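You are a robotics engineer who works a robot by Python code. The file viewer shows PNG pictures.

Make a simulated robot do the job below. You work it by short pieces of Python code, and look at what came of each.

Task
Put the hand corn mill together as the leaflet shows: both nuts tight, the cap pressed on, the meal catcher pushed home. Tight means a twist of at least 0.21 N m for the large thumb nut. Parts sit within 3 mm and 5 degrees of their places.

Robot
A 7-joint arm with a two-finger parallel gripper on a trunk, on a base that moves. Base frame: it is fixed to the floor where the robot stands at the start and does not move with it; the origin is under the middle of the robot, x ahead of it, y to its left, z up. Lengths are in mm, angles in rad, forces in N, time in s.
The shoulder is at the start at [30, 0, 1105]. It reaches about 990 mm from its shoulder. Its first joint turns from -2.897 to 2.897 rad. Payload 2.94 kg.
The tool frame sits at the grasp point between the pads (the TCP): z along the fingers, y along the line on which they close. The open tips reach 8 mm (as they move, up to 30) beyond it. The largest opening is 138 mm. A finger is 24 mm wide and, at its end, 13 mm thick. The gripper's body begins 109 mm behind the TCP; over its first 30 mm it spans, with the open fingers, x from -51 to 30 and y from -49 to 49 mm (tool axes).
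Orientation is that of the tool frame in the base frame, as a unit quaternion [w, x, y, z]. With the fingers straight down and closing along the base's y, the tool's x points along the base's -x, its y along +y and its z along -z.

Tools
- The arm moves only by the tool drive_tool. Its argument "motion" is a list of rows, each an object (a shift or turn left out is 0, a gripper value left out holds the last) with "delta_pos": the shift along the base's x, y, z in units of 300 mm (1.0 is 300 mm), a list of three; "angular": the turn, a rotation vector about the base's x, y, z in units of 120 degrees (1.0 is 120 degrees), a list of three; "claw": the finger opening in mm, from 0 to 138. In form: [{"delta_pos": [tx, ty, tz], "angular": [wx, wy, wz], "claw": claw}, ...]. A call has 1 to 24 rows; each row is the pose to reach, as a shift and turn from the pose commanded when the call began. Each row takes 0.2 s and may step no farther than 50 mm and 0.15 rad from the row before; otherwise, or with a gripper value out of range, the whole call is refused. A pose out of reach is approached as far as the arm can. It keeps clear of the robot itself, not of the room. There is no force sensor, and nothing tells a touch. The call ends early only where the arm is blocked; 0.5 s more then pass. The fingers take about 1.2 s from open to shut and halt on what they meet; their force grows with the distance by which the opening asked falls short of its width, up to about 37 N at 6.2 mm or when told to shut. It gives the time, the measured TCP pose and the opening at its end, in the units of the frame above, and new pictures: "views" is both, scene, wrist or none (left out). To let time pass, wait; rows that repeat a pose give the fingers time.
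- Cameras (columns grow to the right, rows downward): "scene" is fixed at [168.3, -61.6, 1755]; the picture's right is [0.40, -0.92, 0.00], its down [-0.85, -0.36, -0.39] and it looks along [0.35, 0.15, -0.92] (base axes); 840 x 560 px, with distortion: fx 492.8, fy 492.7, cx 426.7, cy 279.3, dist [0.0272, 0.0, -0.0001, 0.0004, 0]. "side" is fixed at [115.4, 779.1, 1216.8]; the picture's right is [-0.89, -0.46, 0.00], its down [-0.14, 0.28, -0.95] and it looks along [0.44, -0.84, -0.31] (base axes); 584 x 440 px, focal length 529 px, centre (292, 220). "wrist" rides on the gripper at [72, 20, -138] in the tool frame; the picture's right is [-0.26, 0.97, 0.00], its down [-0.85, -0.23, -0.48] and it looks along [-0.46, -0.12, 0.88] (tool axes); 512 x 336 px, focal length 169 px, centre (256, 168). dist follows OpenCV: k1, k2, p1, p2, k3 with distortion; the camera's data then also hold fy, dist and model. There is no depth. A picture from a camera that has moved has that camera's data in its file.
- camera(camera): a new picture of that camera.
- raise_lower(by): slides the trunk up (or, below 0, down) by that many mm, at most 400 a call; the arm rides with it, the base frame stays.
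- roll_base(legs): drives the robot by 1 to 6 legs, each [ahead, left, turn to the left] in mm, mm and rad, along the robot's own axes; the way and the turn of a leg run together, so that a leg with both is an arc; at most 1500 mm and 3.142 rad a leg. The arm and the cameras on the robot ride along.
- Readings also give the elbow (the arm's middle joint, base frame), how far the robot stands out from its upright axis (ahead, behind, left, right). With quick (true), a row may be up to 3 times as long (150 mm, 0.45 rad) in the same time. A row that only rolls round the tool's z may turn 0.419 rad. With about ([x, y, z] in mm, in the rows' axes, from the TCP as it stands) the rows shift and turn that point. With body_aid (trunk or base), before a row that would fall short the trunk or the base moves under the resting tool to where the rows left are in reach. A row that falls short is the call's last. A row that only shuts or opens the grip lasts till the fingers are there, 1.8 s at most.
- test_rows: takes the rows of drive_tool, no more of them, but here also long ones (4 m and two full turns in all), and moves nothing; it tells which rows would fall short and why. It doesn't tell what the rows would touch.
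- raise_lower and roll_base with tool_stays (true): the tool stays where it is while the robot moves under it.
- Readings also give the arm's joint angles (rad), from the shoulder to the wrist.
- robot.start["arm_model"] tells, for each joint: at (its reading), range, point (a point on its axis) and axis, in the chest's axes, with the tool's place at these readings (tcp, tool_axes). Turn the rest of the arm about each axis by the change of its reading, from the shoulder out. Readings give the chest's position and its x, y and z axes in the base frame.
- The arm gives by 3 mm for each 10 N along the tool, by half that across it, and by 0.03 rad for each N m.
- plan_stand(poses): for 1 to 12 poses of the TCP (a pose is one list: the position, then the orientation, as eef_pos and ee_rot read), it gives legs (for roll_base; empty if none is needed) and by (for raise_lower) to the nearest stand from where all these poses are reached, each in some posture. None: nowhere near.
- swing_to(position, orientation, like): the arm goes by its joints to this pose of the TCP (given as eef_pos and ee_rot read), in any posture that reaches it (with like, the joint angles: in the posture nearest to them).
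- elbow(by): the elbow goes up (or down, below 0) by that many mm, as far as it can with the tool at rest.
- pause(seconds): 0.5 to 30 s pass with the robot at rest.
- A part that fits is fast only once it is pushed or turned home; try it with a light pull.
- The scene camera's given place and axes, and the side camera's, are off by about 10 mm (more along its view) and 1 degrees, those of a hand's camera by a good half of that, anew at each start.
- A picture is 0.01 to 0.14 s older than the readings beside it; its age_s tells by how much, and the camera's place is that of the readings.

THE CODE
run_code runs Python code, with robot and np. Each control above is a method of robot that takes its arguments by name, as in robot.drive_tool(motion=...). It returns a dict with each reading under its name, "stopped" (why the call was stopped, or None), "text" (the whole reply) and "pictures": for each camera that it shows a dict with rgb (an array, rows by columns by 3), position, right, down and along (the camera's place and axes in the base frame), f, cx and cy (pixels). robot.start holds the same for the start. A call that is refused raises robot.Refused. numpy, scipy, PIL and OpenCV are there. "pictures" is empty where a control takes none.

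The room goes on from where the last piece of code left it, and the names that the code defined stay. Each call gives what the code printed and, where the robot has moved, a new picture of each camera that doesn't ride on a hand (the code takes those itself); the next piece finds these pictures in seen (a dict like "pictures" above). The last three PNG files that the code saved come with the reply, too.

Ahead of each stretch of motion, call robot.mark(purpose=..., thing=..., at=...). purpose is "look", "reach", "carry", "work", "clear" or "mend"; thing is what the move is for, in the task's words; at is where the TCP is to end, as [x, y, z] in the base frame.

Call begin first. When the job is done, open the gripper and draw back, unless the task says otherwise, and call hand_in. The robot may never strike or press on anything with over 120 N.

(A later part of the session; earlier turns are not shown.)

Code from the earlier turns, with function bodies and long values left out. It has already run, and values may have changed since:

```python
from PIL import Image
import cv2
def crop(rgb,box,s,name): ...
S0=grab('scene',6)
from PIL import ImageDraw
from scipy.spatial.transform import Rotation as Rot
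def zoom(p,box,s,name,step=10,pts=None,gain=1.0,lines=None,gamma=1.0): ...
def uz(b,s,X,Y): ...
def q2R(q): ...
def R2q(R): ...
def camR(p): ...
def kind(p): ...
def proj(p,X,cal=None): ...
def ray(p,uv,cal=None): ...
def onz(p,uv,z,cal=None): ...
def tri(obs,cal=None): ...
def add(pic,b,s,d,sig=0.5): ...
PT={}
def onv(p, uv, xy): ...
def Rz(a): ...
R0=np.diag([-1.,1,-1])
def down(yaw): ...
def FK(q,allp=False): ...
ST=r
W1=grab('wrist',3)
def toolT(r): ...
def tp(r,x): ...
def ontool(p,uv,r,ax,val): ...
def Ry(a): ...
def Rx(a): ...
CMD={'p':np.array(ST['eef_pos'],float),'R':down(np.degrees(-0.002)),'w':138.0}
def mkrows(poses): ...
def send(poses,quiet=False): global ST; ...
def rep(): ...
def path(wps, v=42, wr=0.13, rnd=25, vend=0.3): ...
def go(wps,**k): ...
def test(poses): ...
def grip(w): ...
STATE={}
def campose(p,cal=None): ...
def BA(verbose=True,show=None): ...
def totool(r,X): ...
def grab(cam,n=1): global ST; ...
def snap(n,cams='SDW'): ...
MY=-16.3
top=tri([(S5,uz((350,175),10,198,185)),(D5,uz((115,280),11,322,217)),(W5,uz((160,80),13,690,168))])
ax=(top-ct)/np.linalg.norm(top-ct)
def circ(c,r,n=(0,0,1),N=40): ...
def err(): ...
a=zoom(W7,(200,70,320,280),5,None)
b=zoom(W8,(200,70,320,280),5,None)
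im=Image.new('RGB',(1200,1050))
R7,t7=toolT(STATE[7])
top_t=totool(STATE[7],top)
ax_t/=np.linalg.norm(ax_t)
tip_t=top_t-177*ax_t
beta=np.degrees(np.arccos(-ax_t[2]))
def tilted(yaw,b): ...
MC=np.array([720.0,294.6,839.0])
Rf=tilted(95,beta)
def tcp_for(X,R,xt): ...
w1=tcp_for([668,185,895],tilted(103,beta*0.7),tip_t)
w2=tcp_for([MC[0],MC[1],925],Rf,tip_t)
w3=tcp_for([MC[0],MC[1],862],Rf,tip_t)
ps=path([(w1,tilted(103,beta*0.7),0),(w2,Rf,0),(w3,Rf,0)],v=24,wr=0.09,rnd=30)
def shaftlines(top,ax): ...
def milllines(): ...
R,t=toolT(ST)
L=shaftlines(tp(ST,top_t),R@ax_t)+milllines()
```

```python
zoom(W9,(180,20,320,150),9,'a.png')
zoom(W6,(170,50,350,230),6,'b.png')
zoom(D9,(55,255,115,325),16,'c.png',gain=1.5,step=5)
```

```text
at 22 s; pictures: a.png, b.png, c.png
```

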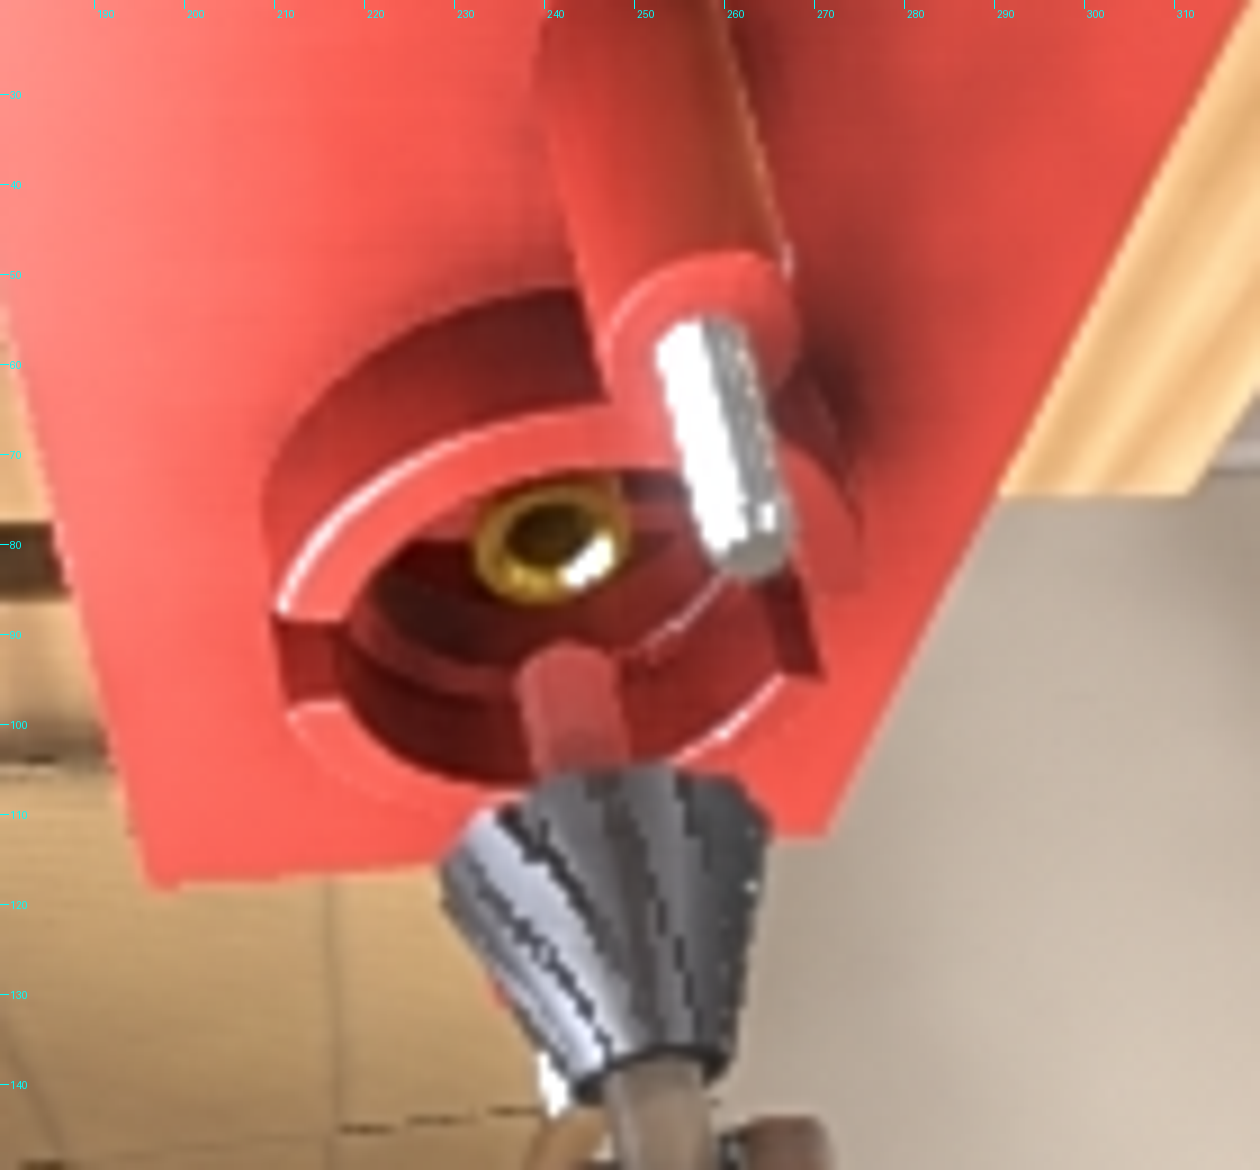

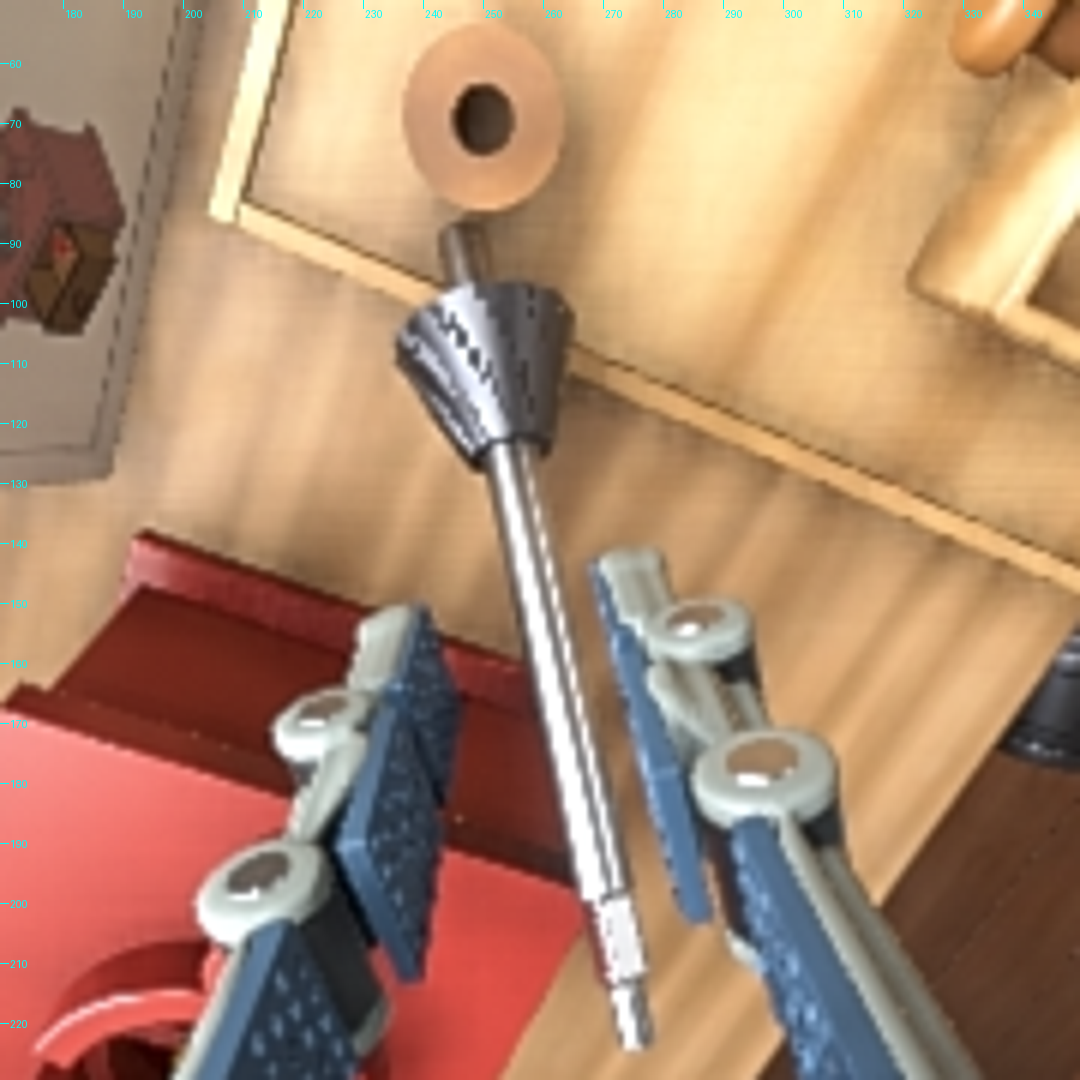

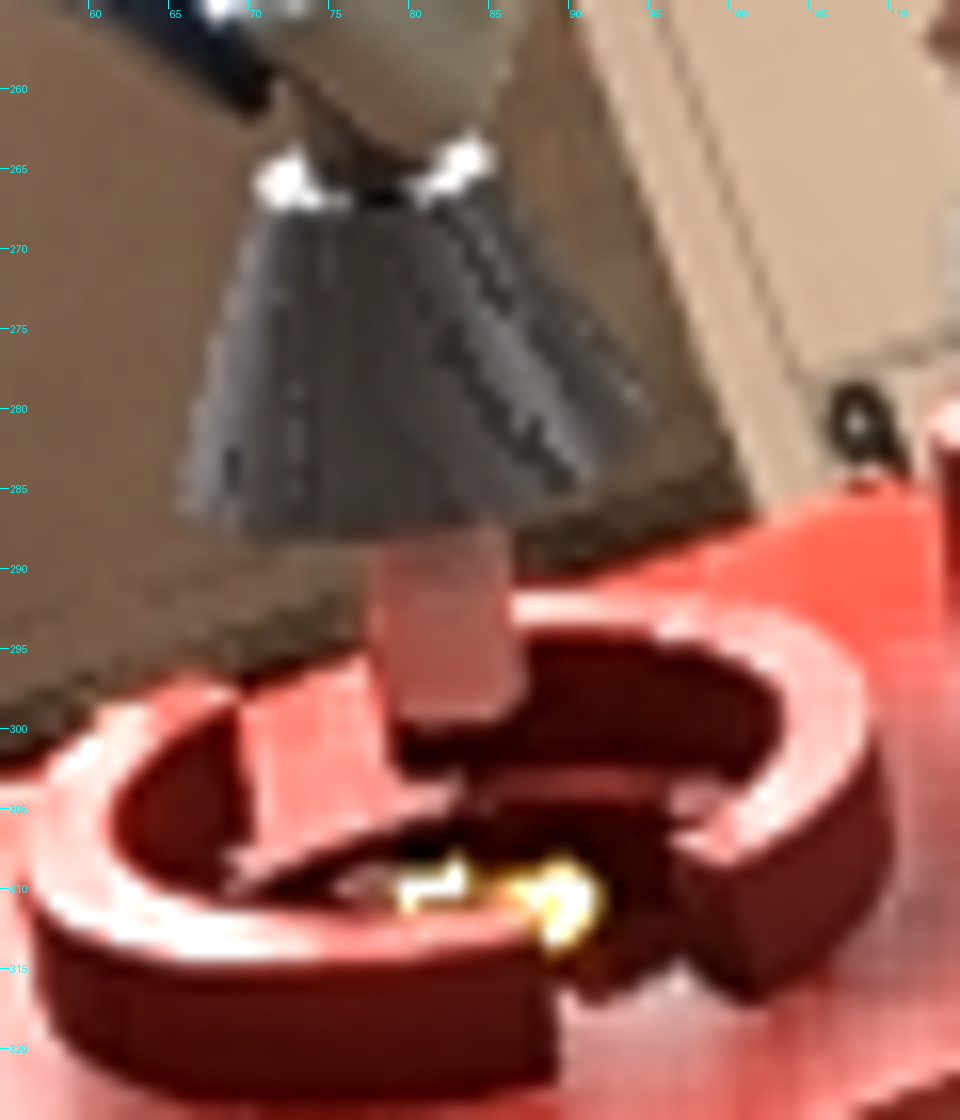

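```python
add('W9',(180,20),9,dict(bush=(551,538),studR=(751,547),tBL=(149,889),tFL=(828,838)),0.4)
add('W6',(170,50),6,dict(holder=(483,119),trBL=(205,218)),0.4)
add('W7',(170,50),5,dict(holder=(383,107)),0.4)
BA(show=['holder','bush','studL','studR','tFR','tFL','tBL','tBR','shaft0'])
tipX=tri([(W9,uz((180,20),9,567,673)),(D9,uz((55,255),16,458,692))])
topX=tri([(S9,uz((320,80),8,337,109)),(D9,uz((20,170),7,322,98))])
print('tip',tipX,'top',topX,np.linalg.norm(topX-tipX),proj(W9,tipX)-uz((180,20),9,567,673),proj(D9,tipX)-uz((55,255),16,458,692))
print('bush from W9',onz(W9,uz((180,20),9,551,538),PT['bush'][2]),PT['bush'],(PT['studL']+PT['studR'])/2,np.mean([PT[k] for k in['tFL','tBL','tBR','tFR']],0))
print('model tip',tp(ST,tip_t),tp(ST,top_t))
```

```text
scene [ 0.5 -4.2 24.6] [-0.73  0.51 -0.37]
side [ 1.5 -3.2 -4.4] [-0.14 -0.02  0.27]
wrist [-2.  -1.3 -6.7] [-0.14  0.13  0.12]
W0 [ 0.1  0.  -0.1] [0.   0.09 0.01]
W1 [-0.2  0.4  0.1] [-0.18  0.04  0.03]
W2 [0.3 0.2 0.2] [-0.05  0.01 -0.  ]
W4 [-0.2 -0.1 -0.2] [ 0.07 -0.06 -0.04]
W5 [-0.1 -0.1 -0.1] [ 0.04 -0.02 -0.01]
W9 [-0.2 -0.2 -0. ] [ 0.05 -0.08 -0.02]
W6 [ 0.1 -0.1  0. ] [0.02 0.02 0.02]
W7 [ 0.1 -0.  -0. ] [0.01 0.02 0.01]
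bush [719.1 295.5 840. ] [0.6 0.7 0.9] []
holder [675.6 104.7 770.1] [0.5 0.5 1.2] []
shaft0 [676.5 104.4 924.1] [0.7 0.6 1. ] []
studL [735.8 353.  893.4] [0.6 0.7 0.8] []
studR [702.2 237.9 893.3] [0.5 0.6 0.8] []
tBL [797.4 350.5 840.2] [0.7 0.8 0.9] []
tBR [755.4 206.2 840. ] [0.8 0.7 0.9] []
tFL [682.6 384.2 840.1] [0.6 0.8 0.9] [('S0', [-0.1, -0.8])]
tFR [640.8 240.4 840. ] [0.5 0.6 0.9] []
f0R [('D0', [-1.4, -0.5])]
f1Pp [('W1', [-1.5, 0.6])]
f1Mm [('D1', [0.9, -0.2])]
tip [720.83209197 292.11970092 861.73188625] top [ 720.94375051  294.65325798 1038.98867156] 177.27492580155854 [-0.08571172  0.16284361] [0.11597164 0.06595937]
bush from W9 [719.10822352 294.92239256 839.97026116] [719.12787153 295.46885079 839.97026116] [718.96604652 295.44566079 893.32717041] [719.03000556 295.34671532 840.05382385]
model tip [721.03887141 293.52631812 860.88289193] [ 721.16468795  294.37378585 1037.88081839]
at 22 s; pictures: none, as the robot has not moved
```

```python
MC=np.array([719.05,295.35,840.0])
tip_t=totool(ST,[720.9,292.5,861.5]); top_t=totool(ST,topX); ax_t=(top_t-tip_t)/np.linalg.norm(top_t-tip_t)
def aim(xt,X,Rdes):
    # commanded pose that puts the tool point xt at X with orientation Rdes, allowing for the present error
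    R,t=toolT(ST); Rc=Rdes@R.T@CMD['R']; return np.array(X,float)-Rdes@xt-(t-CMD['p']),Rc
def upright(R,a):
    v=R@a; w=np.cross(v,[0,0,1]); return Rot.from_rotvec(w).as_matrix()@R
Rd=upright(toolT(ST)[0],ax_t)
p,Rc=aim(tip_t,[MC[0],MC[1],845],Rd)
robot.mark(purpose="carry",thing="shaft with the cone burr",at=p.tolist())
send(path([(p,Rc,0)],v=8),True); snap(10,'DW')
print(tp(ST,tip_t),toolT(ST)[0]@ax_t)
L=[circ(tp(ST,tip_t),6),circ(MC,6.5),circ(MC,10)]
zoom(W10,(215,65,275,125),16,'a.png',lines=[proj(W10,l) for l in L],step=5)
zoom(D10,(55,265,115,325),16,'c.png',gain=1.5,step=5,lines=[proj(D10,l) for l in L])
```

```text
t 23.6 pos [720.2 288.5 934.1] err [1.3 1.2 0.2] rot err deg [0.08 0.07 0.11] w 11.3 q [0.613, 0.935, 0.545, 1.447, 0.452, 1.175, -2.11]
[719.17115974 297.71263196 846.354693  ] [ 0.00045288 -0.00624445  0.9999804 ]
at 24 s; pictures: scene, side, a.png, c.png
```

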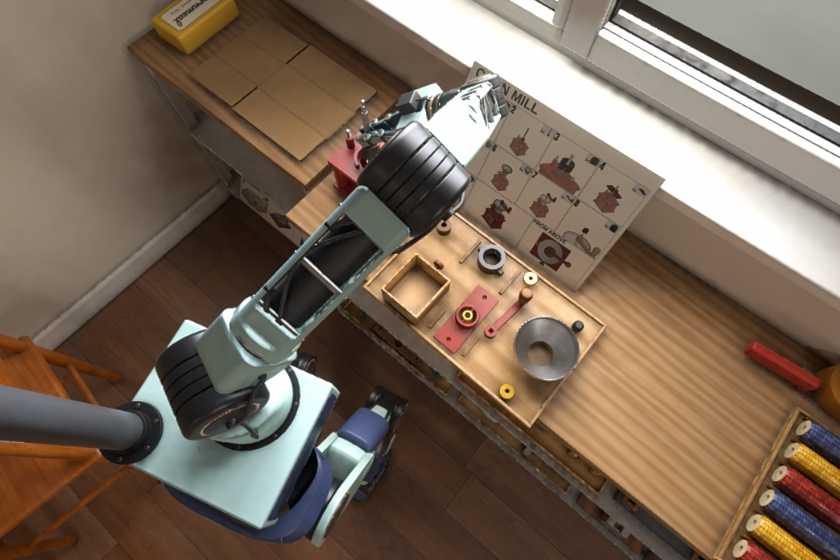

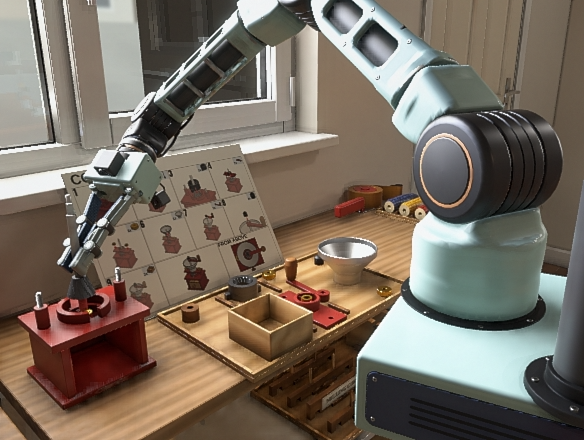

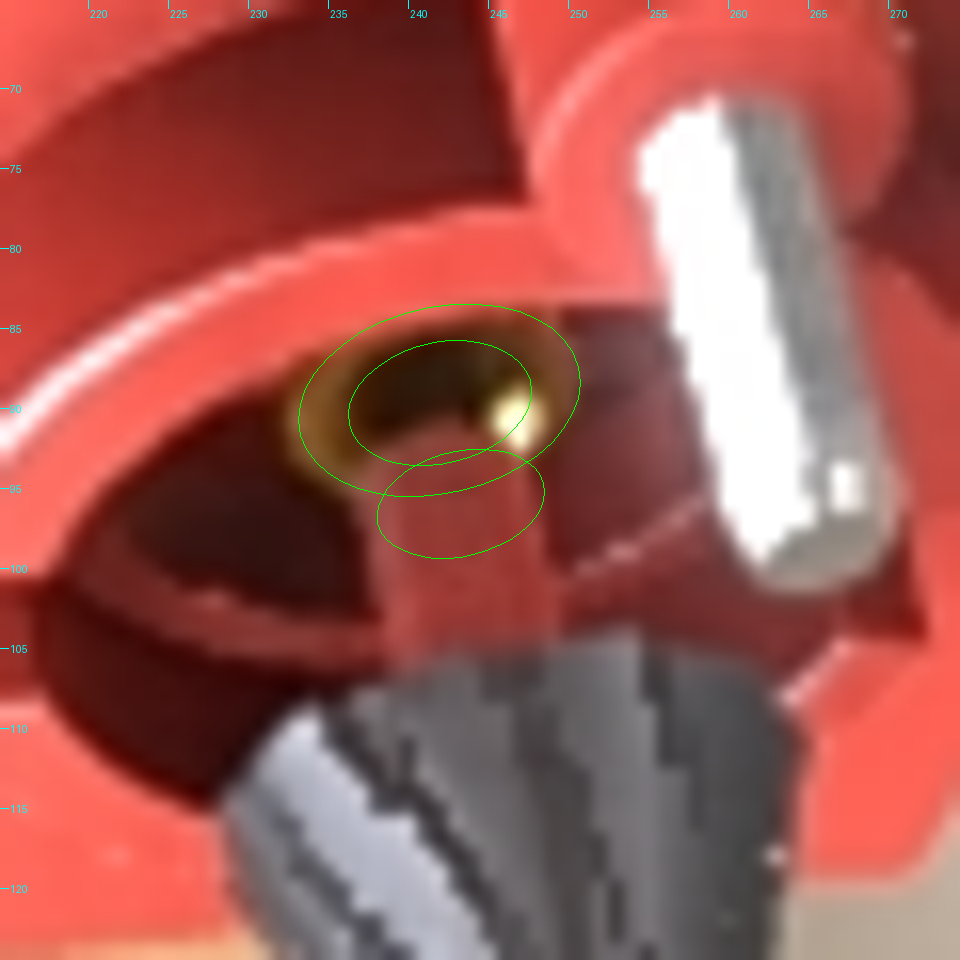

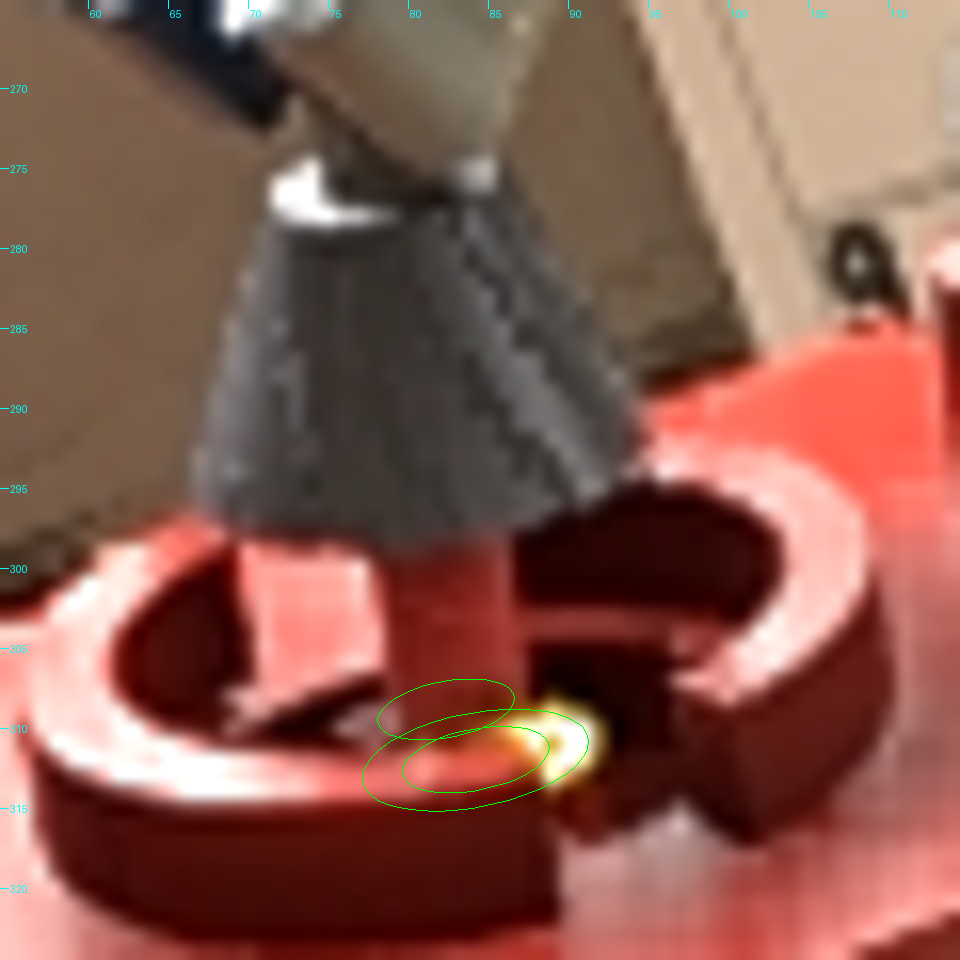

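```python
p0=CMD['p'].copy(); Rc=CMD['R']
ps=[(p0+[-0.1,-1.0,-1.5],Rc,0),(p0+[-0.2,-1.6,-3],Rc,0),(p0+[-0.2,-1.6,-5.5],Rc,0),(p0+[-0.2,-1.6,-8.5],Rc,0),(p0+[-0.2,-1.6,-11.5],Rc,0)]
send(ps,True); snap(11,'DW')
print(tp(ST,tip_t),toolT(ST)[0]@ax_t)
L=[circ(tp(ST,tip_t),6),circ(MC,6.5),circ(MC,10)]
zoom(W11,(215,75,275,145),14,'a.png',lines=[proj(W11,l) for l in L],step=5)
```

```text
t 25.0 pos [719.7 286.7 922.7] err [1.  1.  0.3] rot err deg [0.19 0.03 0.01] w 11.3 q [0.595, 0.946, 0.515, 1.447, 0.469, 1.169, -2.135]
[718.7394692  296.08242673 834.97191186] [-0.00014253 -0.00815894  0.99996671]
at 25 s; pictures: scene, side, a.png
```

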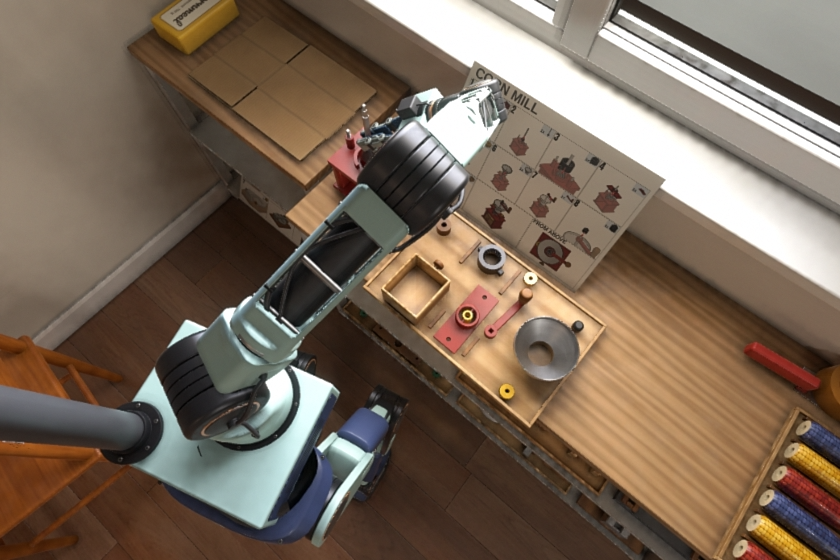

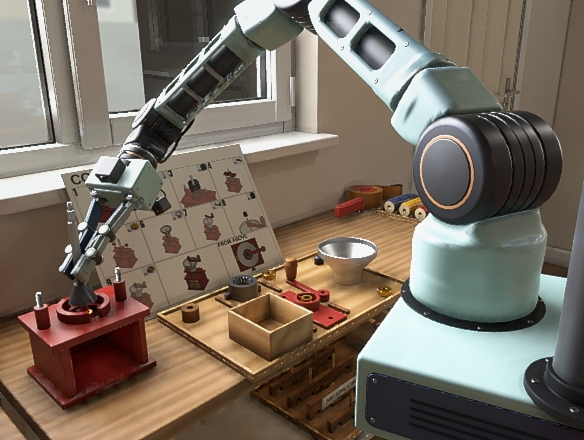

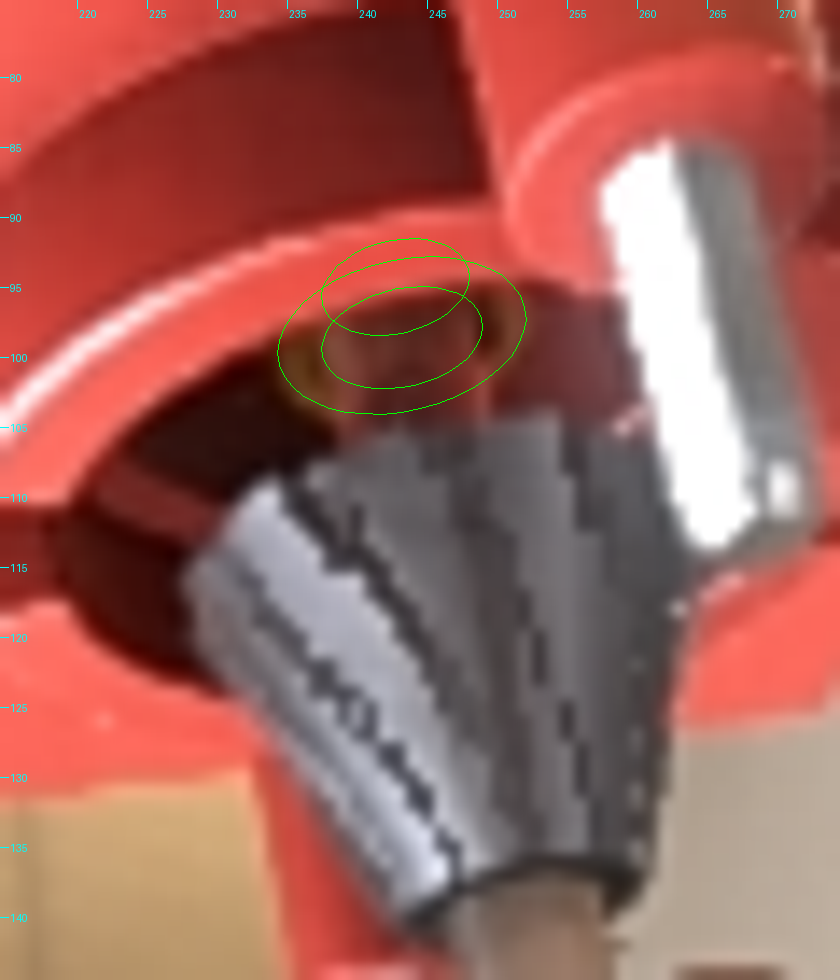

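```python
send(path([(CMD['p']+[0,-0.3,-19],None,0)],v=6),True); snap(12,'DW')
print(tp(ST,tip_t),tp(ST,top_t))
a=zoom(W11,(205,75,285,275),5,None); b=zoom(W12,(205,75,285,275),5,None)
im=Image.new('RGB',(800,1000)); im.paste(a,(0,0)); im.paste(b,(400,0)); im.save('a.png')
R,t=toolT(ST); zoom(D12,(20,190,170,340),7,'b.png',lines=[proj(D12,l) for l in shaftlines(tp(ST,top_t),R@ax_t)])
```

```text
t 26.4 pos [719.8 286.8 905. ] err [1.1 1.4 1.6] rot err deg [0.26 0.11 0.04] w 11.3 q [0.593, 0.981, 0.511, 1.442, 0.463, 1.15, -2.154]
[718.71726605 296.28869506 817.28476556] [718.92898796 294.62429411 994.77857364]
at 26 s; pictures: scene, side, a.png, b.png
```

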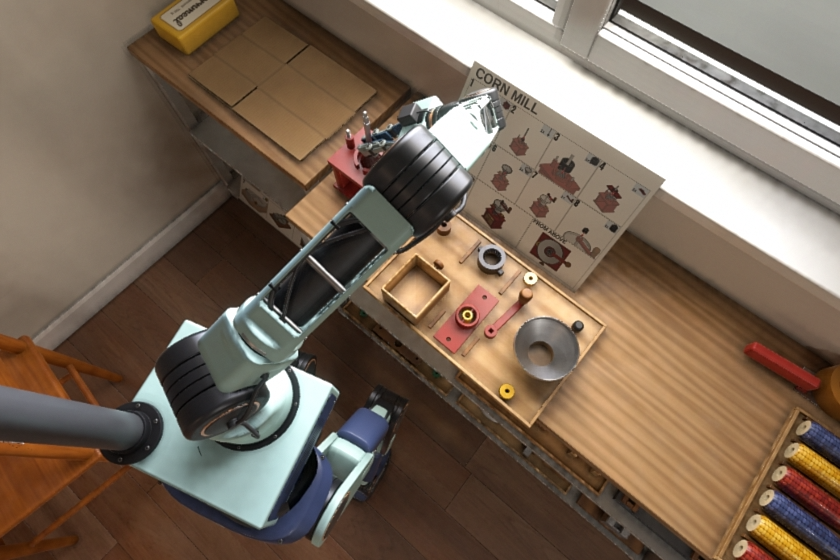

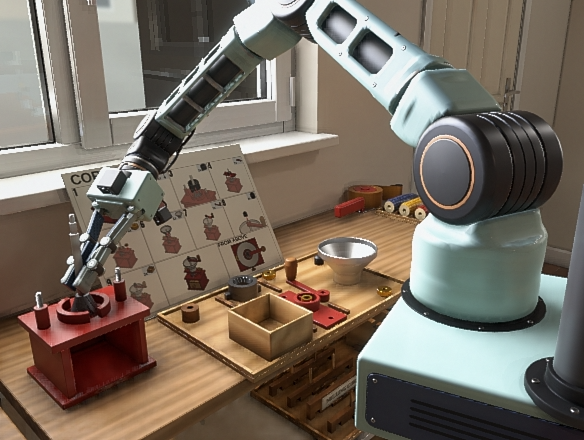

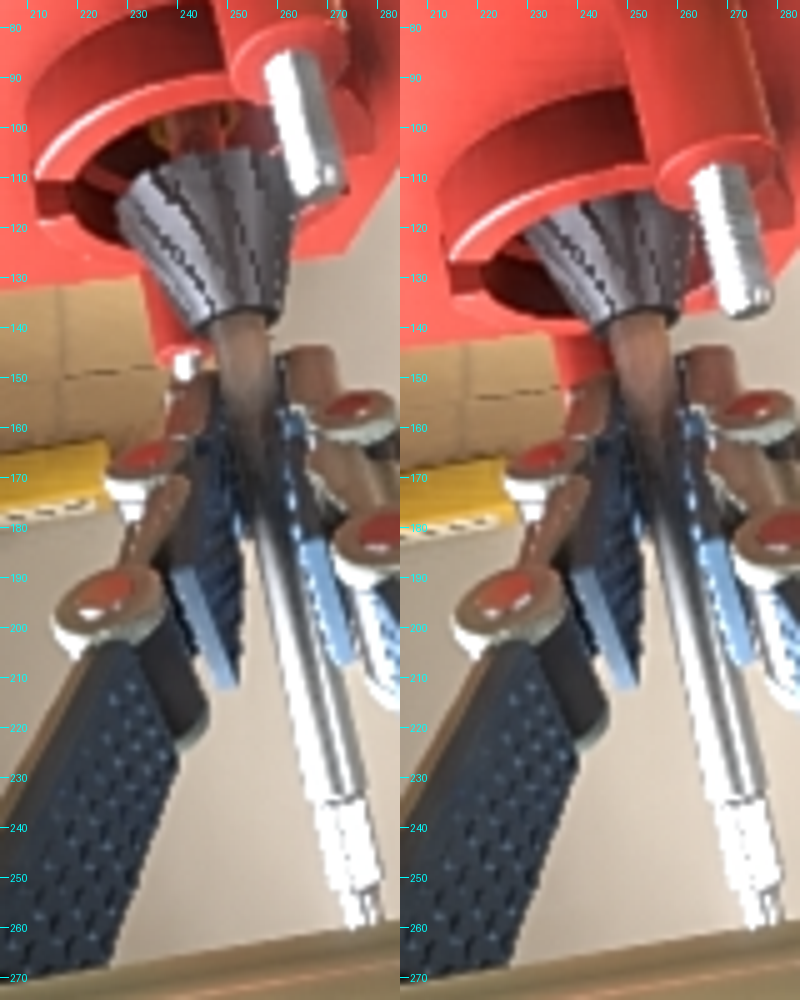

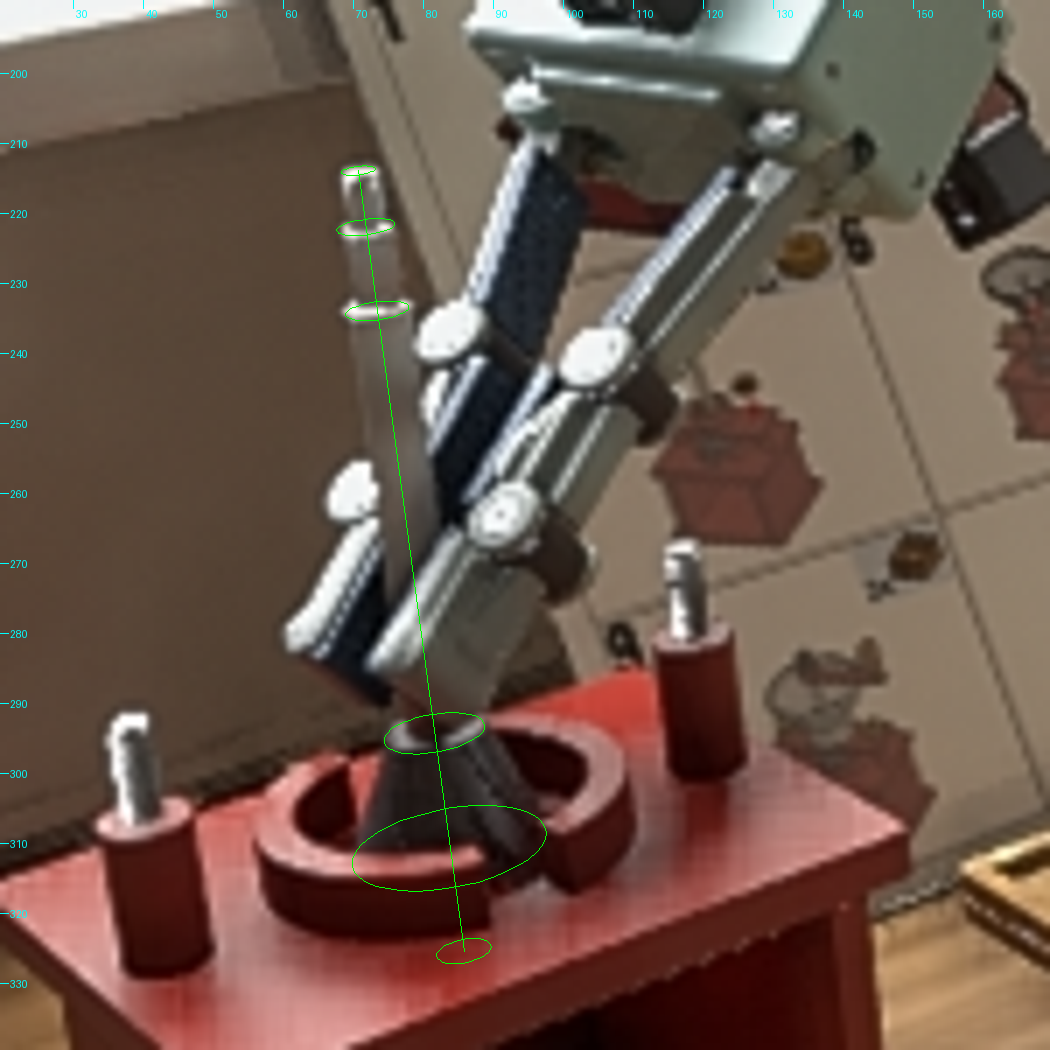

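```python
def ortho(p,c,half,z,res=8,yaw=0,gain=1.0,gamma=1.0):
    # top-down view of plane z around c; image up = +u (yaw), image right = -v
    n=int(2*half*res); g=(np.arange(n)+.5)/res-half
    U=Rz(yaw)[:,0]; V=Rz(yaw)[:,1]
    X=np.array([c[0],c[1],z])+(-g[:,None,None])*U+(-g[None,:,None])*V
    uv=proj(p,X).astype(np.float32)
    im=cv2.remap(p['rgb'],uv[...,0],uv[...,1],cv2.INTER_CUBIC)
    im=Image.fromarray(np.clip(255*(im/255.*gain)**gamma,0,255).astype(np.uint8)); d=ImageDraw.Draw(im)
    for k in range(-int(half//10)*10,int(half)+1,10):
        x=(k+half)*res; d.line([x,0,x,8],fill=(0,255,255)); d.text((x+2,8),str(-k),fill=(0,255,255)); d.line([0,x,8,x],fill=(0,255,255)); d.text((10,x-5),str(-k),fill=(0,255,255))
    d.line([n/2-6,n/2,n/2+6,n/2],fill=(0,255,0)); d.line([n/2,n/2-6,n/2,n/2+6],fill=(0,255,0))
    return im
def ocirc(im,r,res,c=(0,0)):
    d=ImageDraw.Draw(im); n=im.width/2; x=n-c[1]*res; y=n-c[0]*res; d.ellipse([x-r*res,y-r*res,x+r*res,y+r*res],outline=(0,255,0)); return im
def sheet(ims,name,cols=None):
    cols=cols or len(ims); w=max(i.width for i in ims); h=max(i.height for i in ims)
    S=Image.new('RGB',(w*cols,h*((len(ims)+cols-1)//cols)))
    for k,i in enumerate(ims): S.paste(i,((k%cols)*w,(k//cols)*h))
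    S.save(name)
rg=PT['ring0']; print(rg)
sheet([ortho(p,rg,50,759,6,-17) for p in (S0,W2,W3,W1)],'a.png',2)
sheet([ortho(p,MC,50,855.5,6,MY) for p in (S0,W2,W4,W9)],'b.png',2)
```

```text
[641.41936666 -19.79684429 777.60468661]
at 26 s; pictures: a.png, b.png
```

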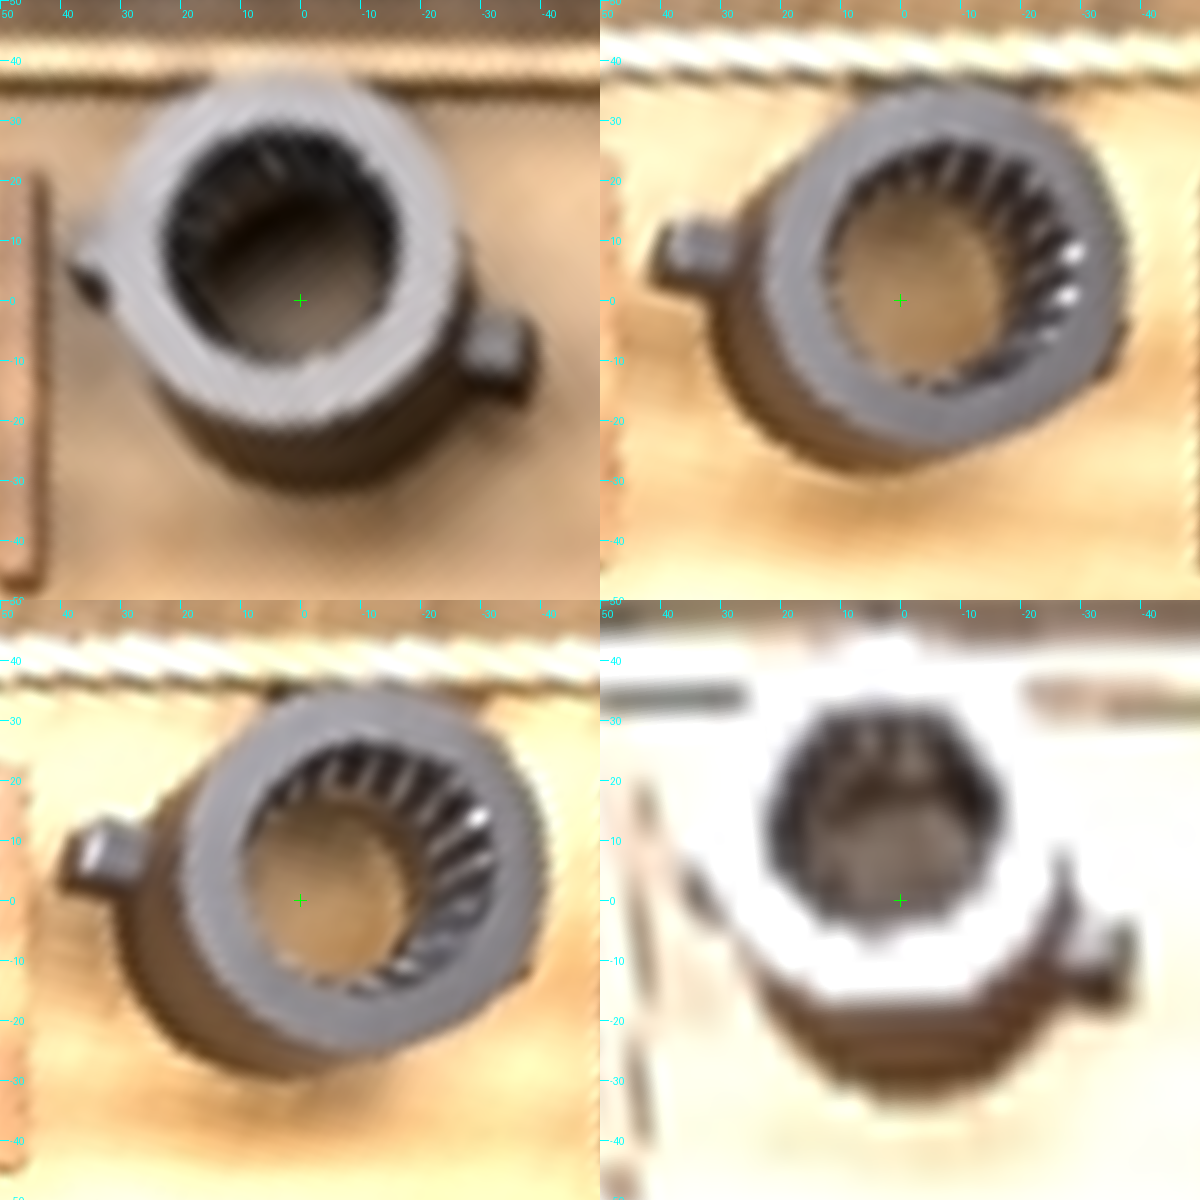

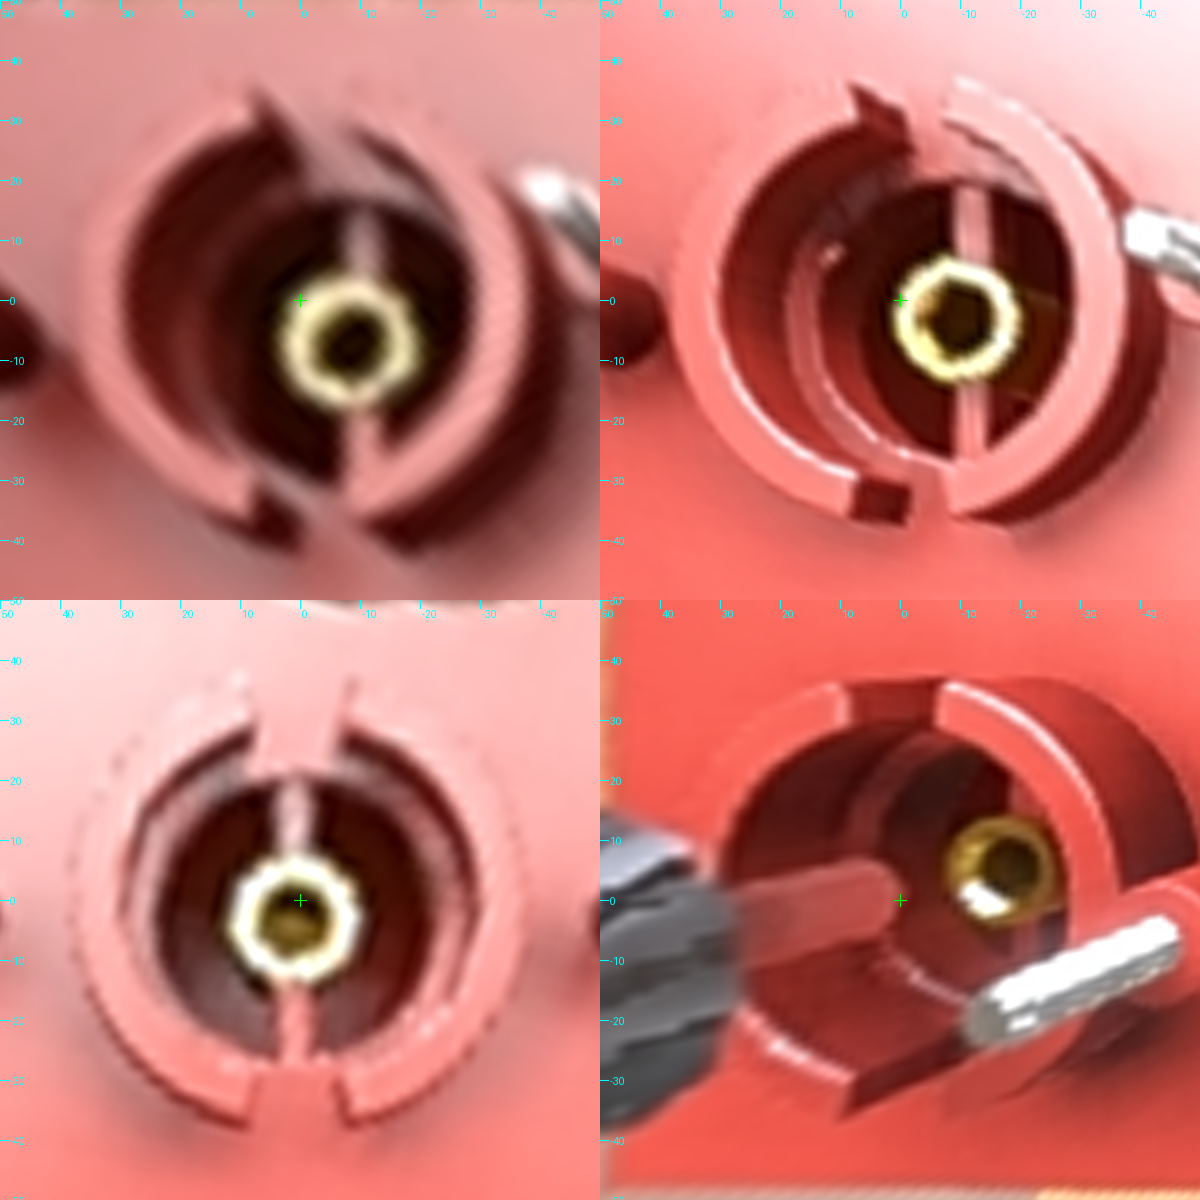

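```python
Rc=CMD['R']; p0=CMD['p'].copy()
back=p0-65*Rc[:,2]
robot.mark(purpose="clear",thing="shaft with the cone burr",at=back.tolist())
send([(p0,Rc,36)]+path([(back,Rc,40)],v=25,vend=0.9)[0:0],True)
Rg=tilted(59.6,-18); A_t=np.array([0,0,20.5]); A=np.array([rg[0],rg[1],769.2])
pre=tcp_for(A+[0,0,48],Rg,A_t)
ps=path([(back,Rc,44),([690,120,950],tilted(80,20),70),(pre+[0,5,35],Rg,76),(pre,Rg,76)],v=36,wr=0.125,rnd=25); print(len(ps)); test(ps)
robot.mark(purpose="reach",thing="ring burr",at=pre.tolist())
send(ps,True); snap(13)
zoom(W13,(0,0,512,336),2.5,'c.png',step=20)
sheet([ocirc(ortho(W13,rg,50,777.6,6,-30.4),29,6),ortho(W13,rg,50,759,6,-30.4)],'a.png')
```

```text
16
every row is in reach
t 30.8 pos [645.6 -14.1 835.9] err [ 1.   0.2 -0.8] rot err deg [-0.09  0.11  0.01] w 76.9 q [0.213, 0.787, -0.154, 1.641, -0.279, 0.808, -1.166]
at 31 s; pictures: scene, side, c.png, a.png
```

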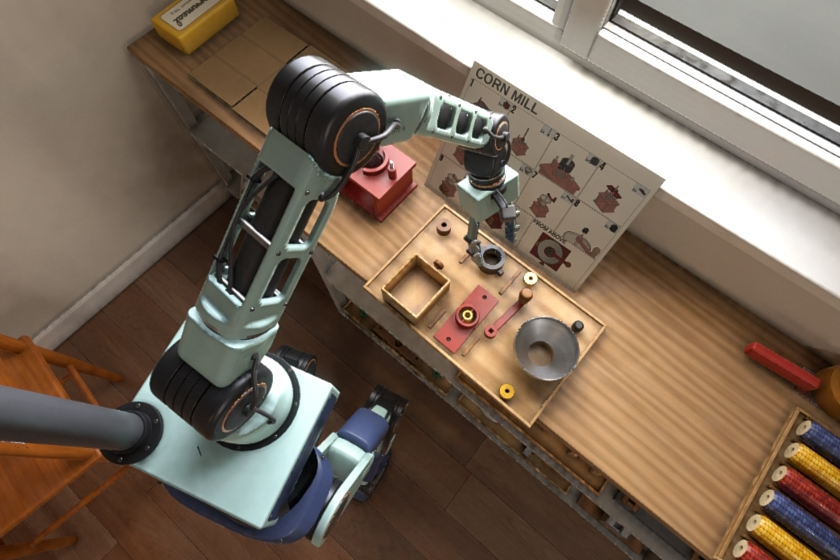

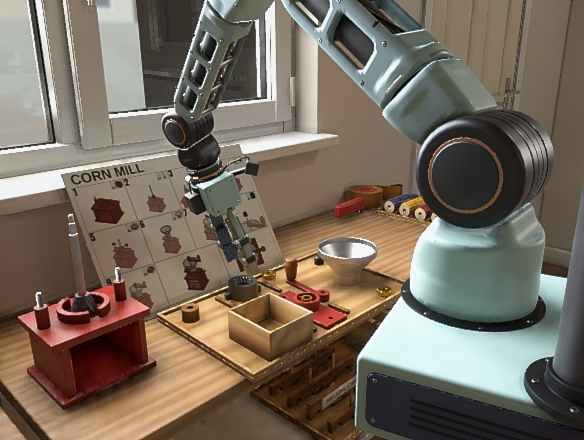

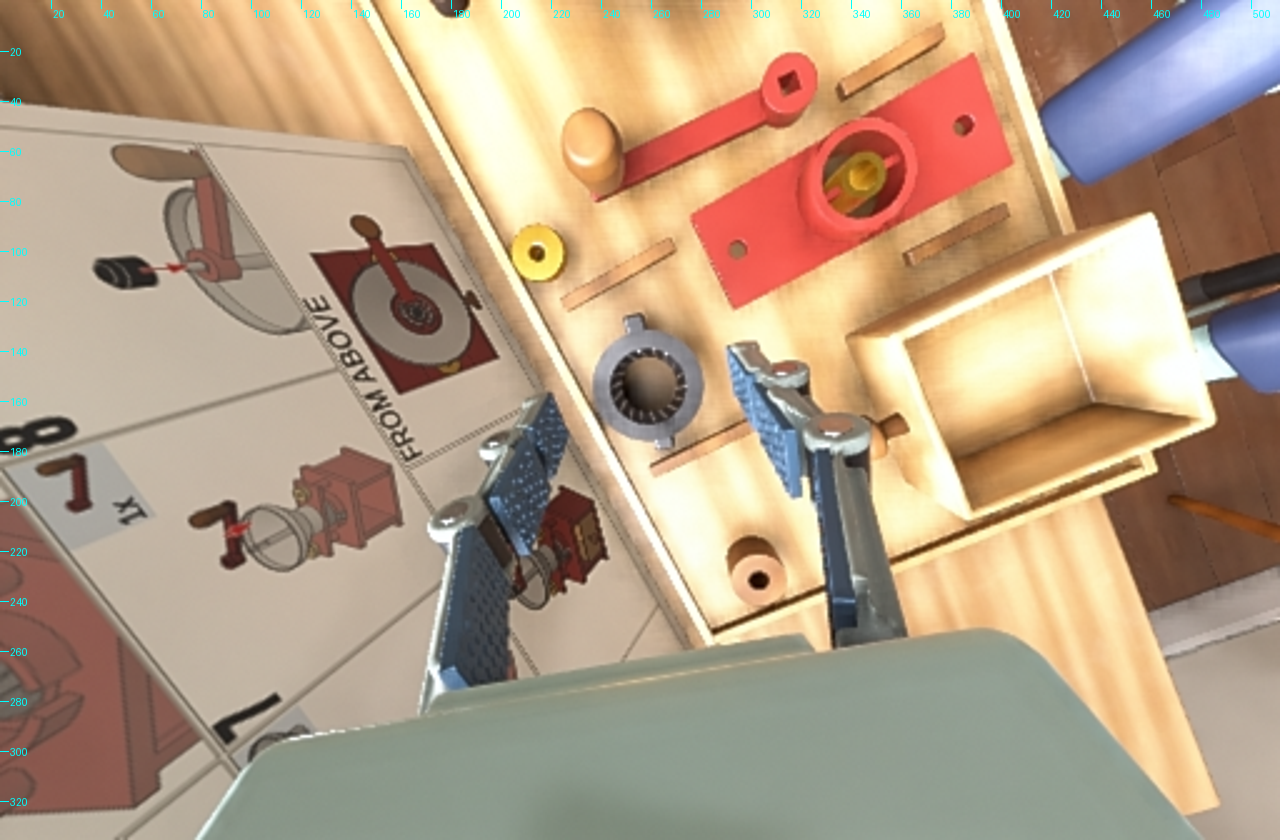

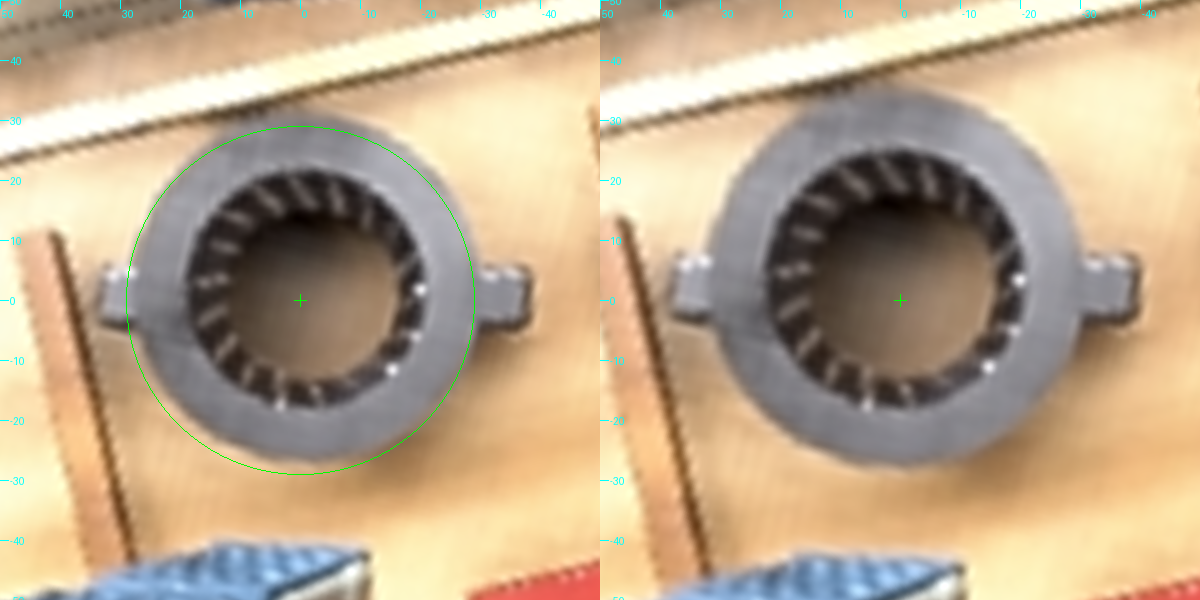

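```python
def refine(p,names,half=14,res=12,cols=4,name='a.png',gamma=1.0):
    ims=[]
    for n in names:
        im=ortho(p,PT[n],half,PT[n][2],res,0,gamma=gamma); ImageDraw.Draw(im).text((30,im.height-14),n,fill=(0,255,0)); ims.append(im)
    sheet(ims,name,cols)
refine(W13,['nutB','brB','brF','brC','crank0','holder','brBR','brFR','brFL','knob0'],half=18,res=9)
zoom(D13,(20,190,170,340),7,'b.png')
```

```text
at 31 s; pictures: a.png, b.png
```

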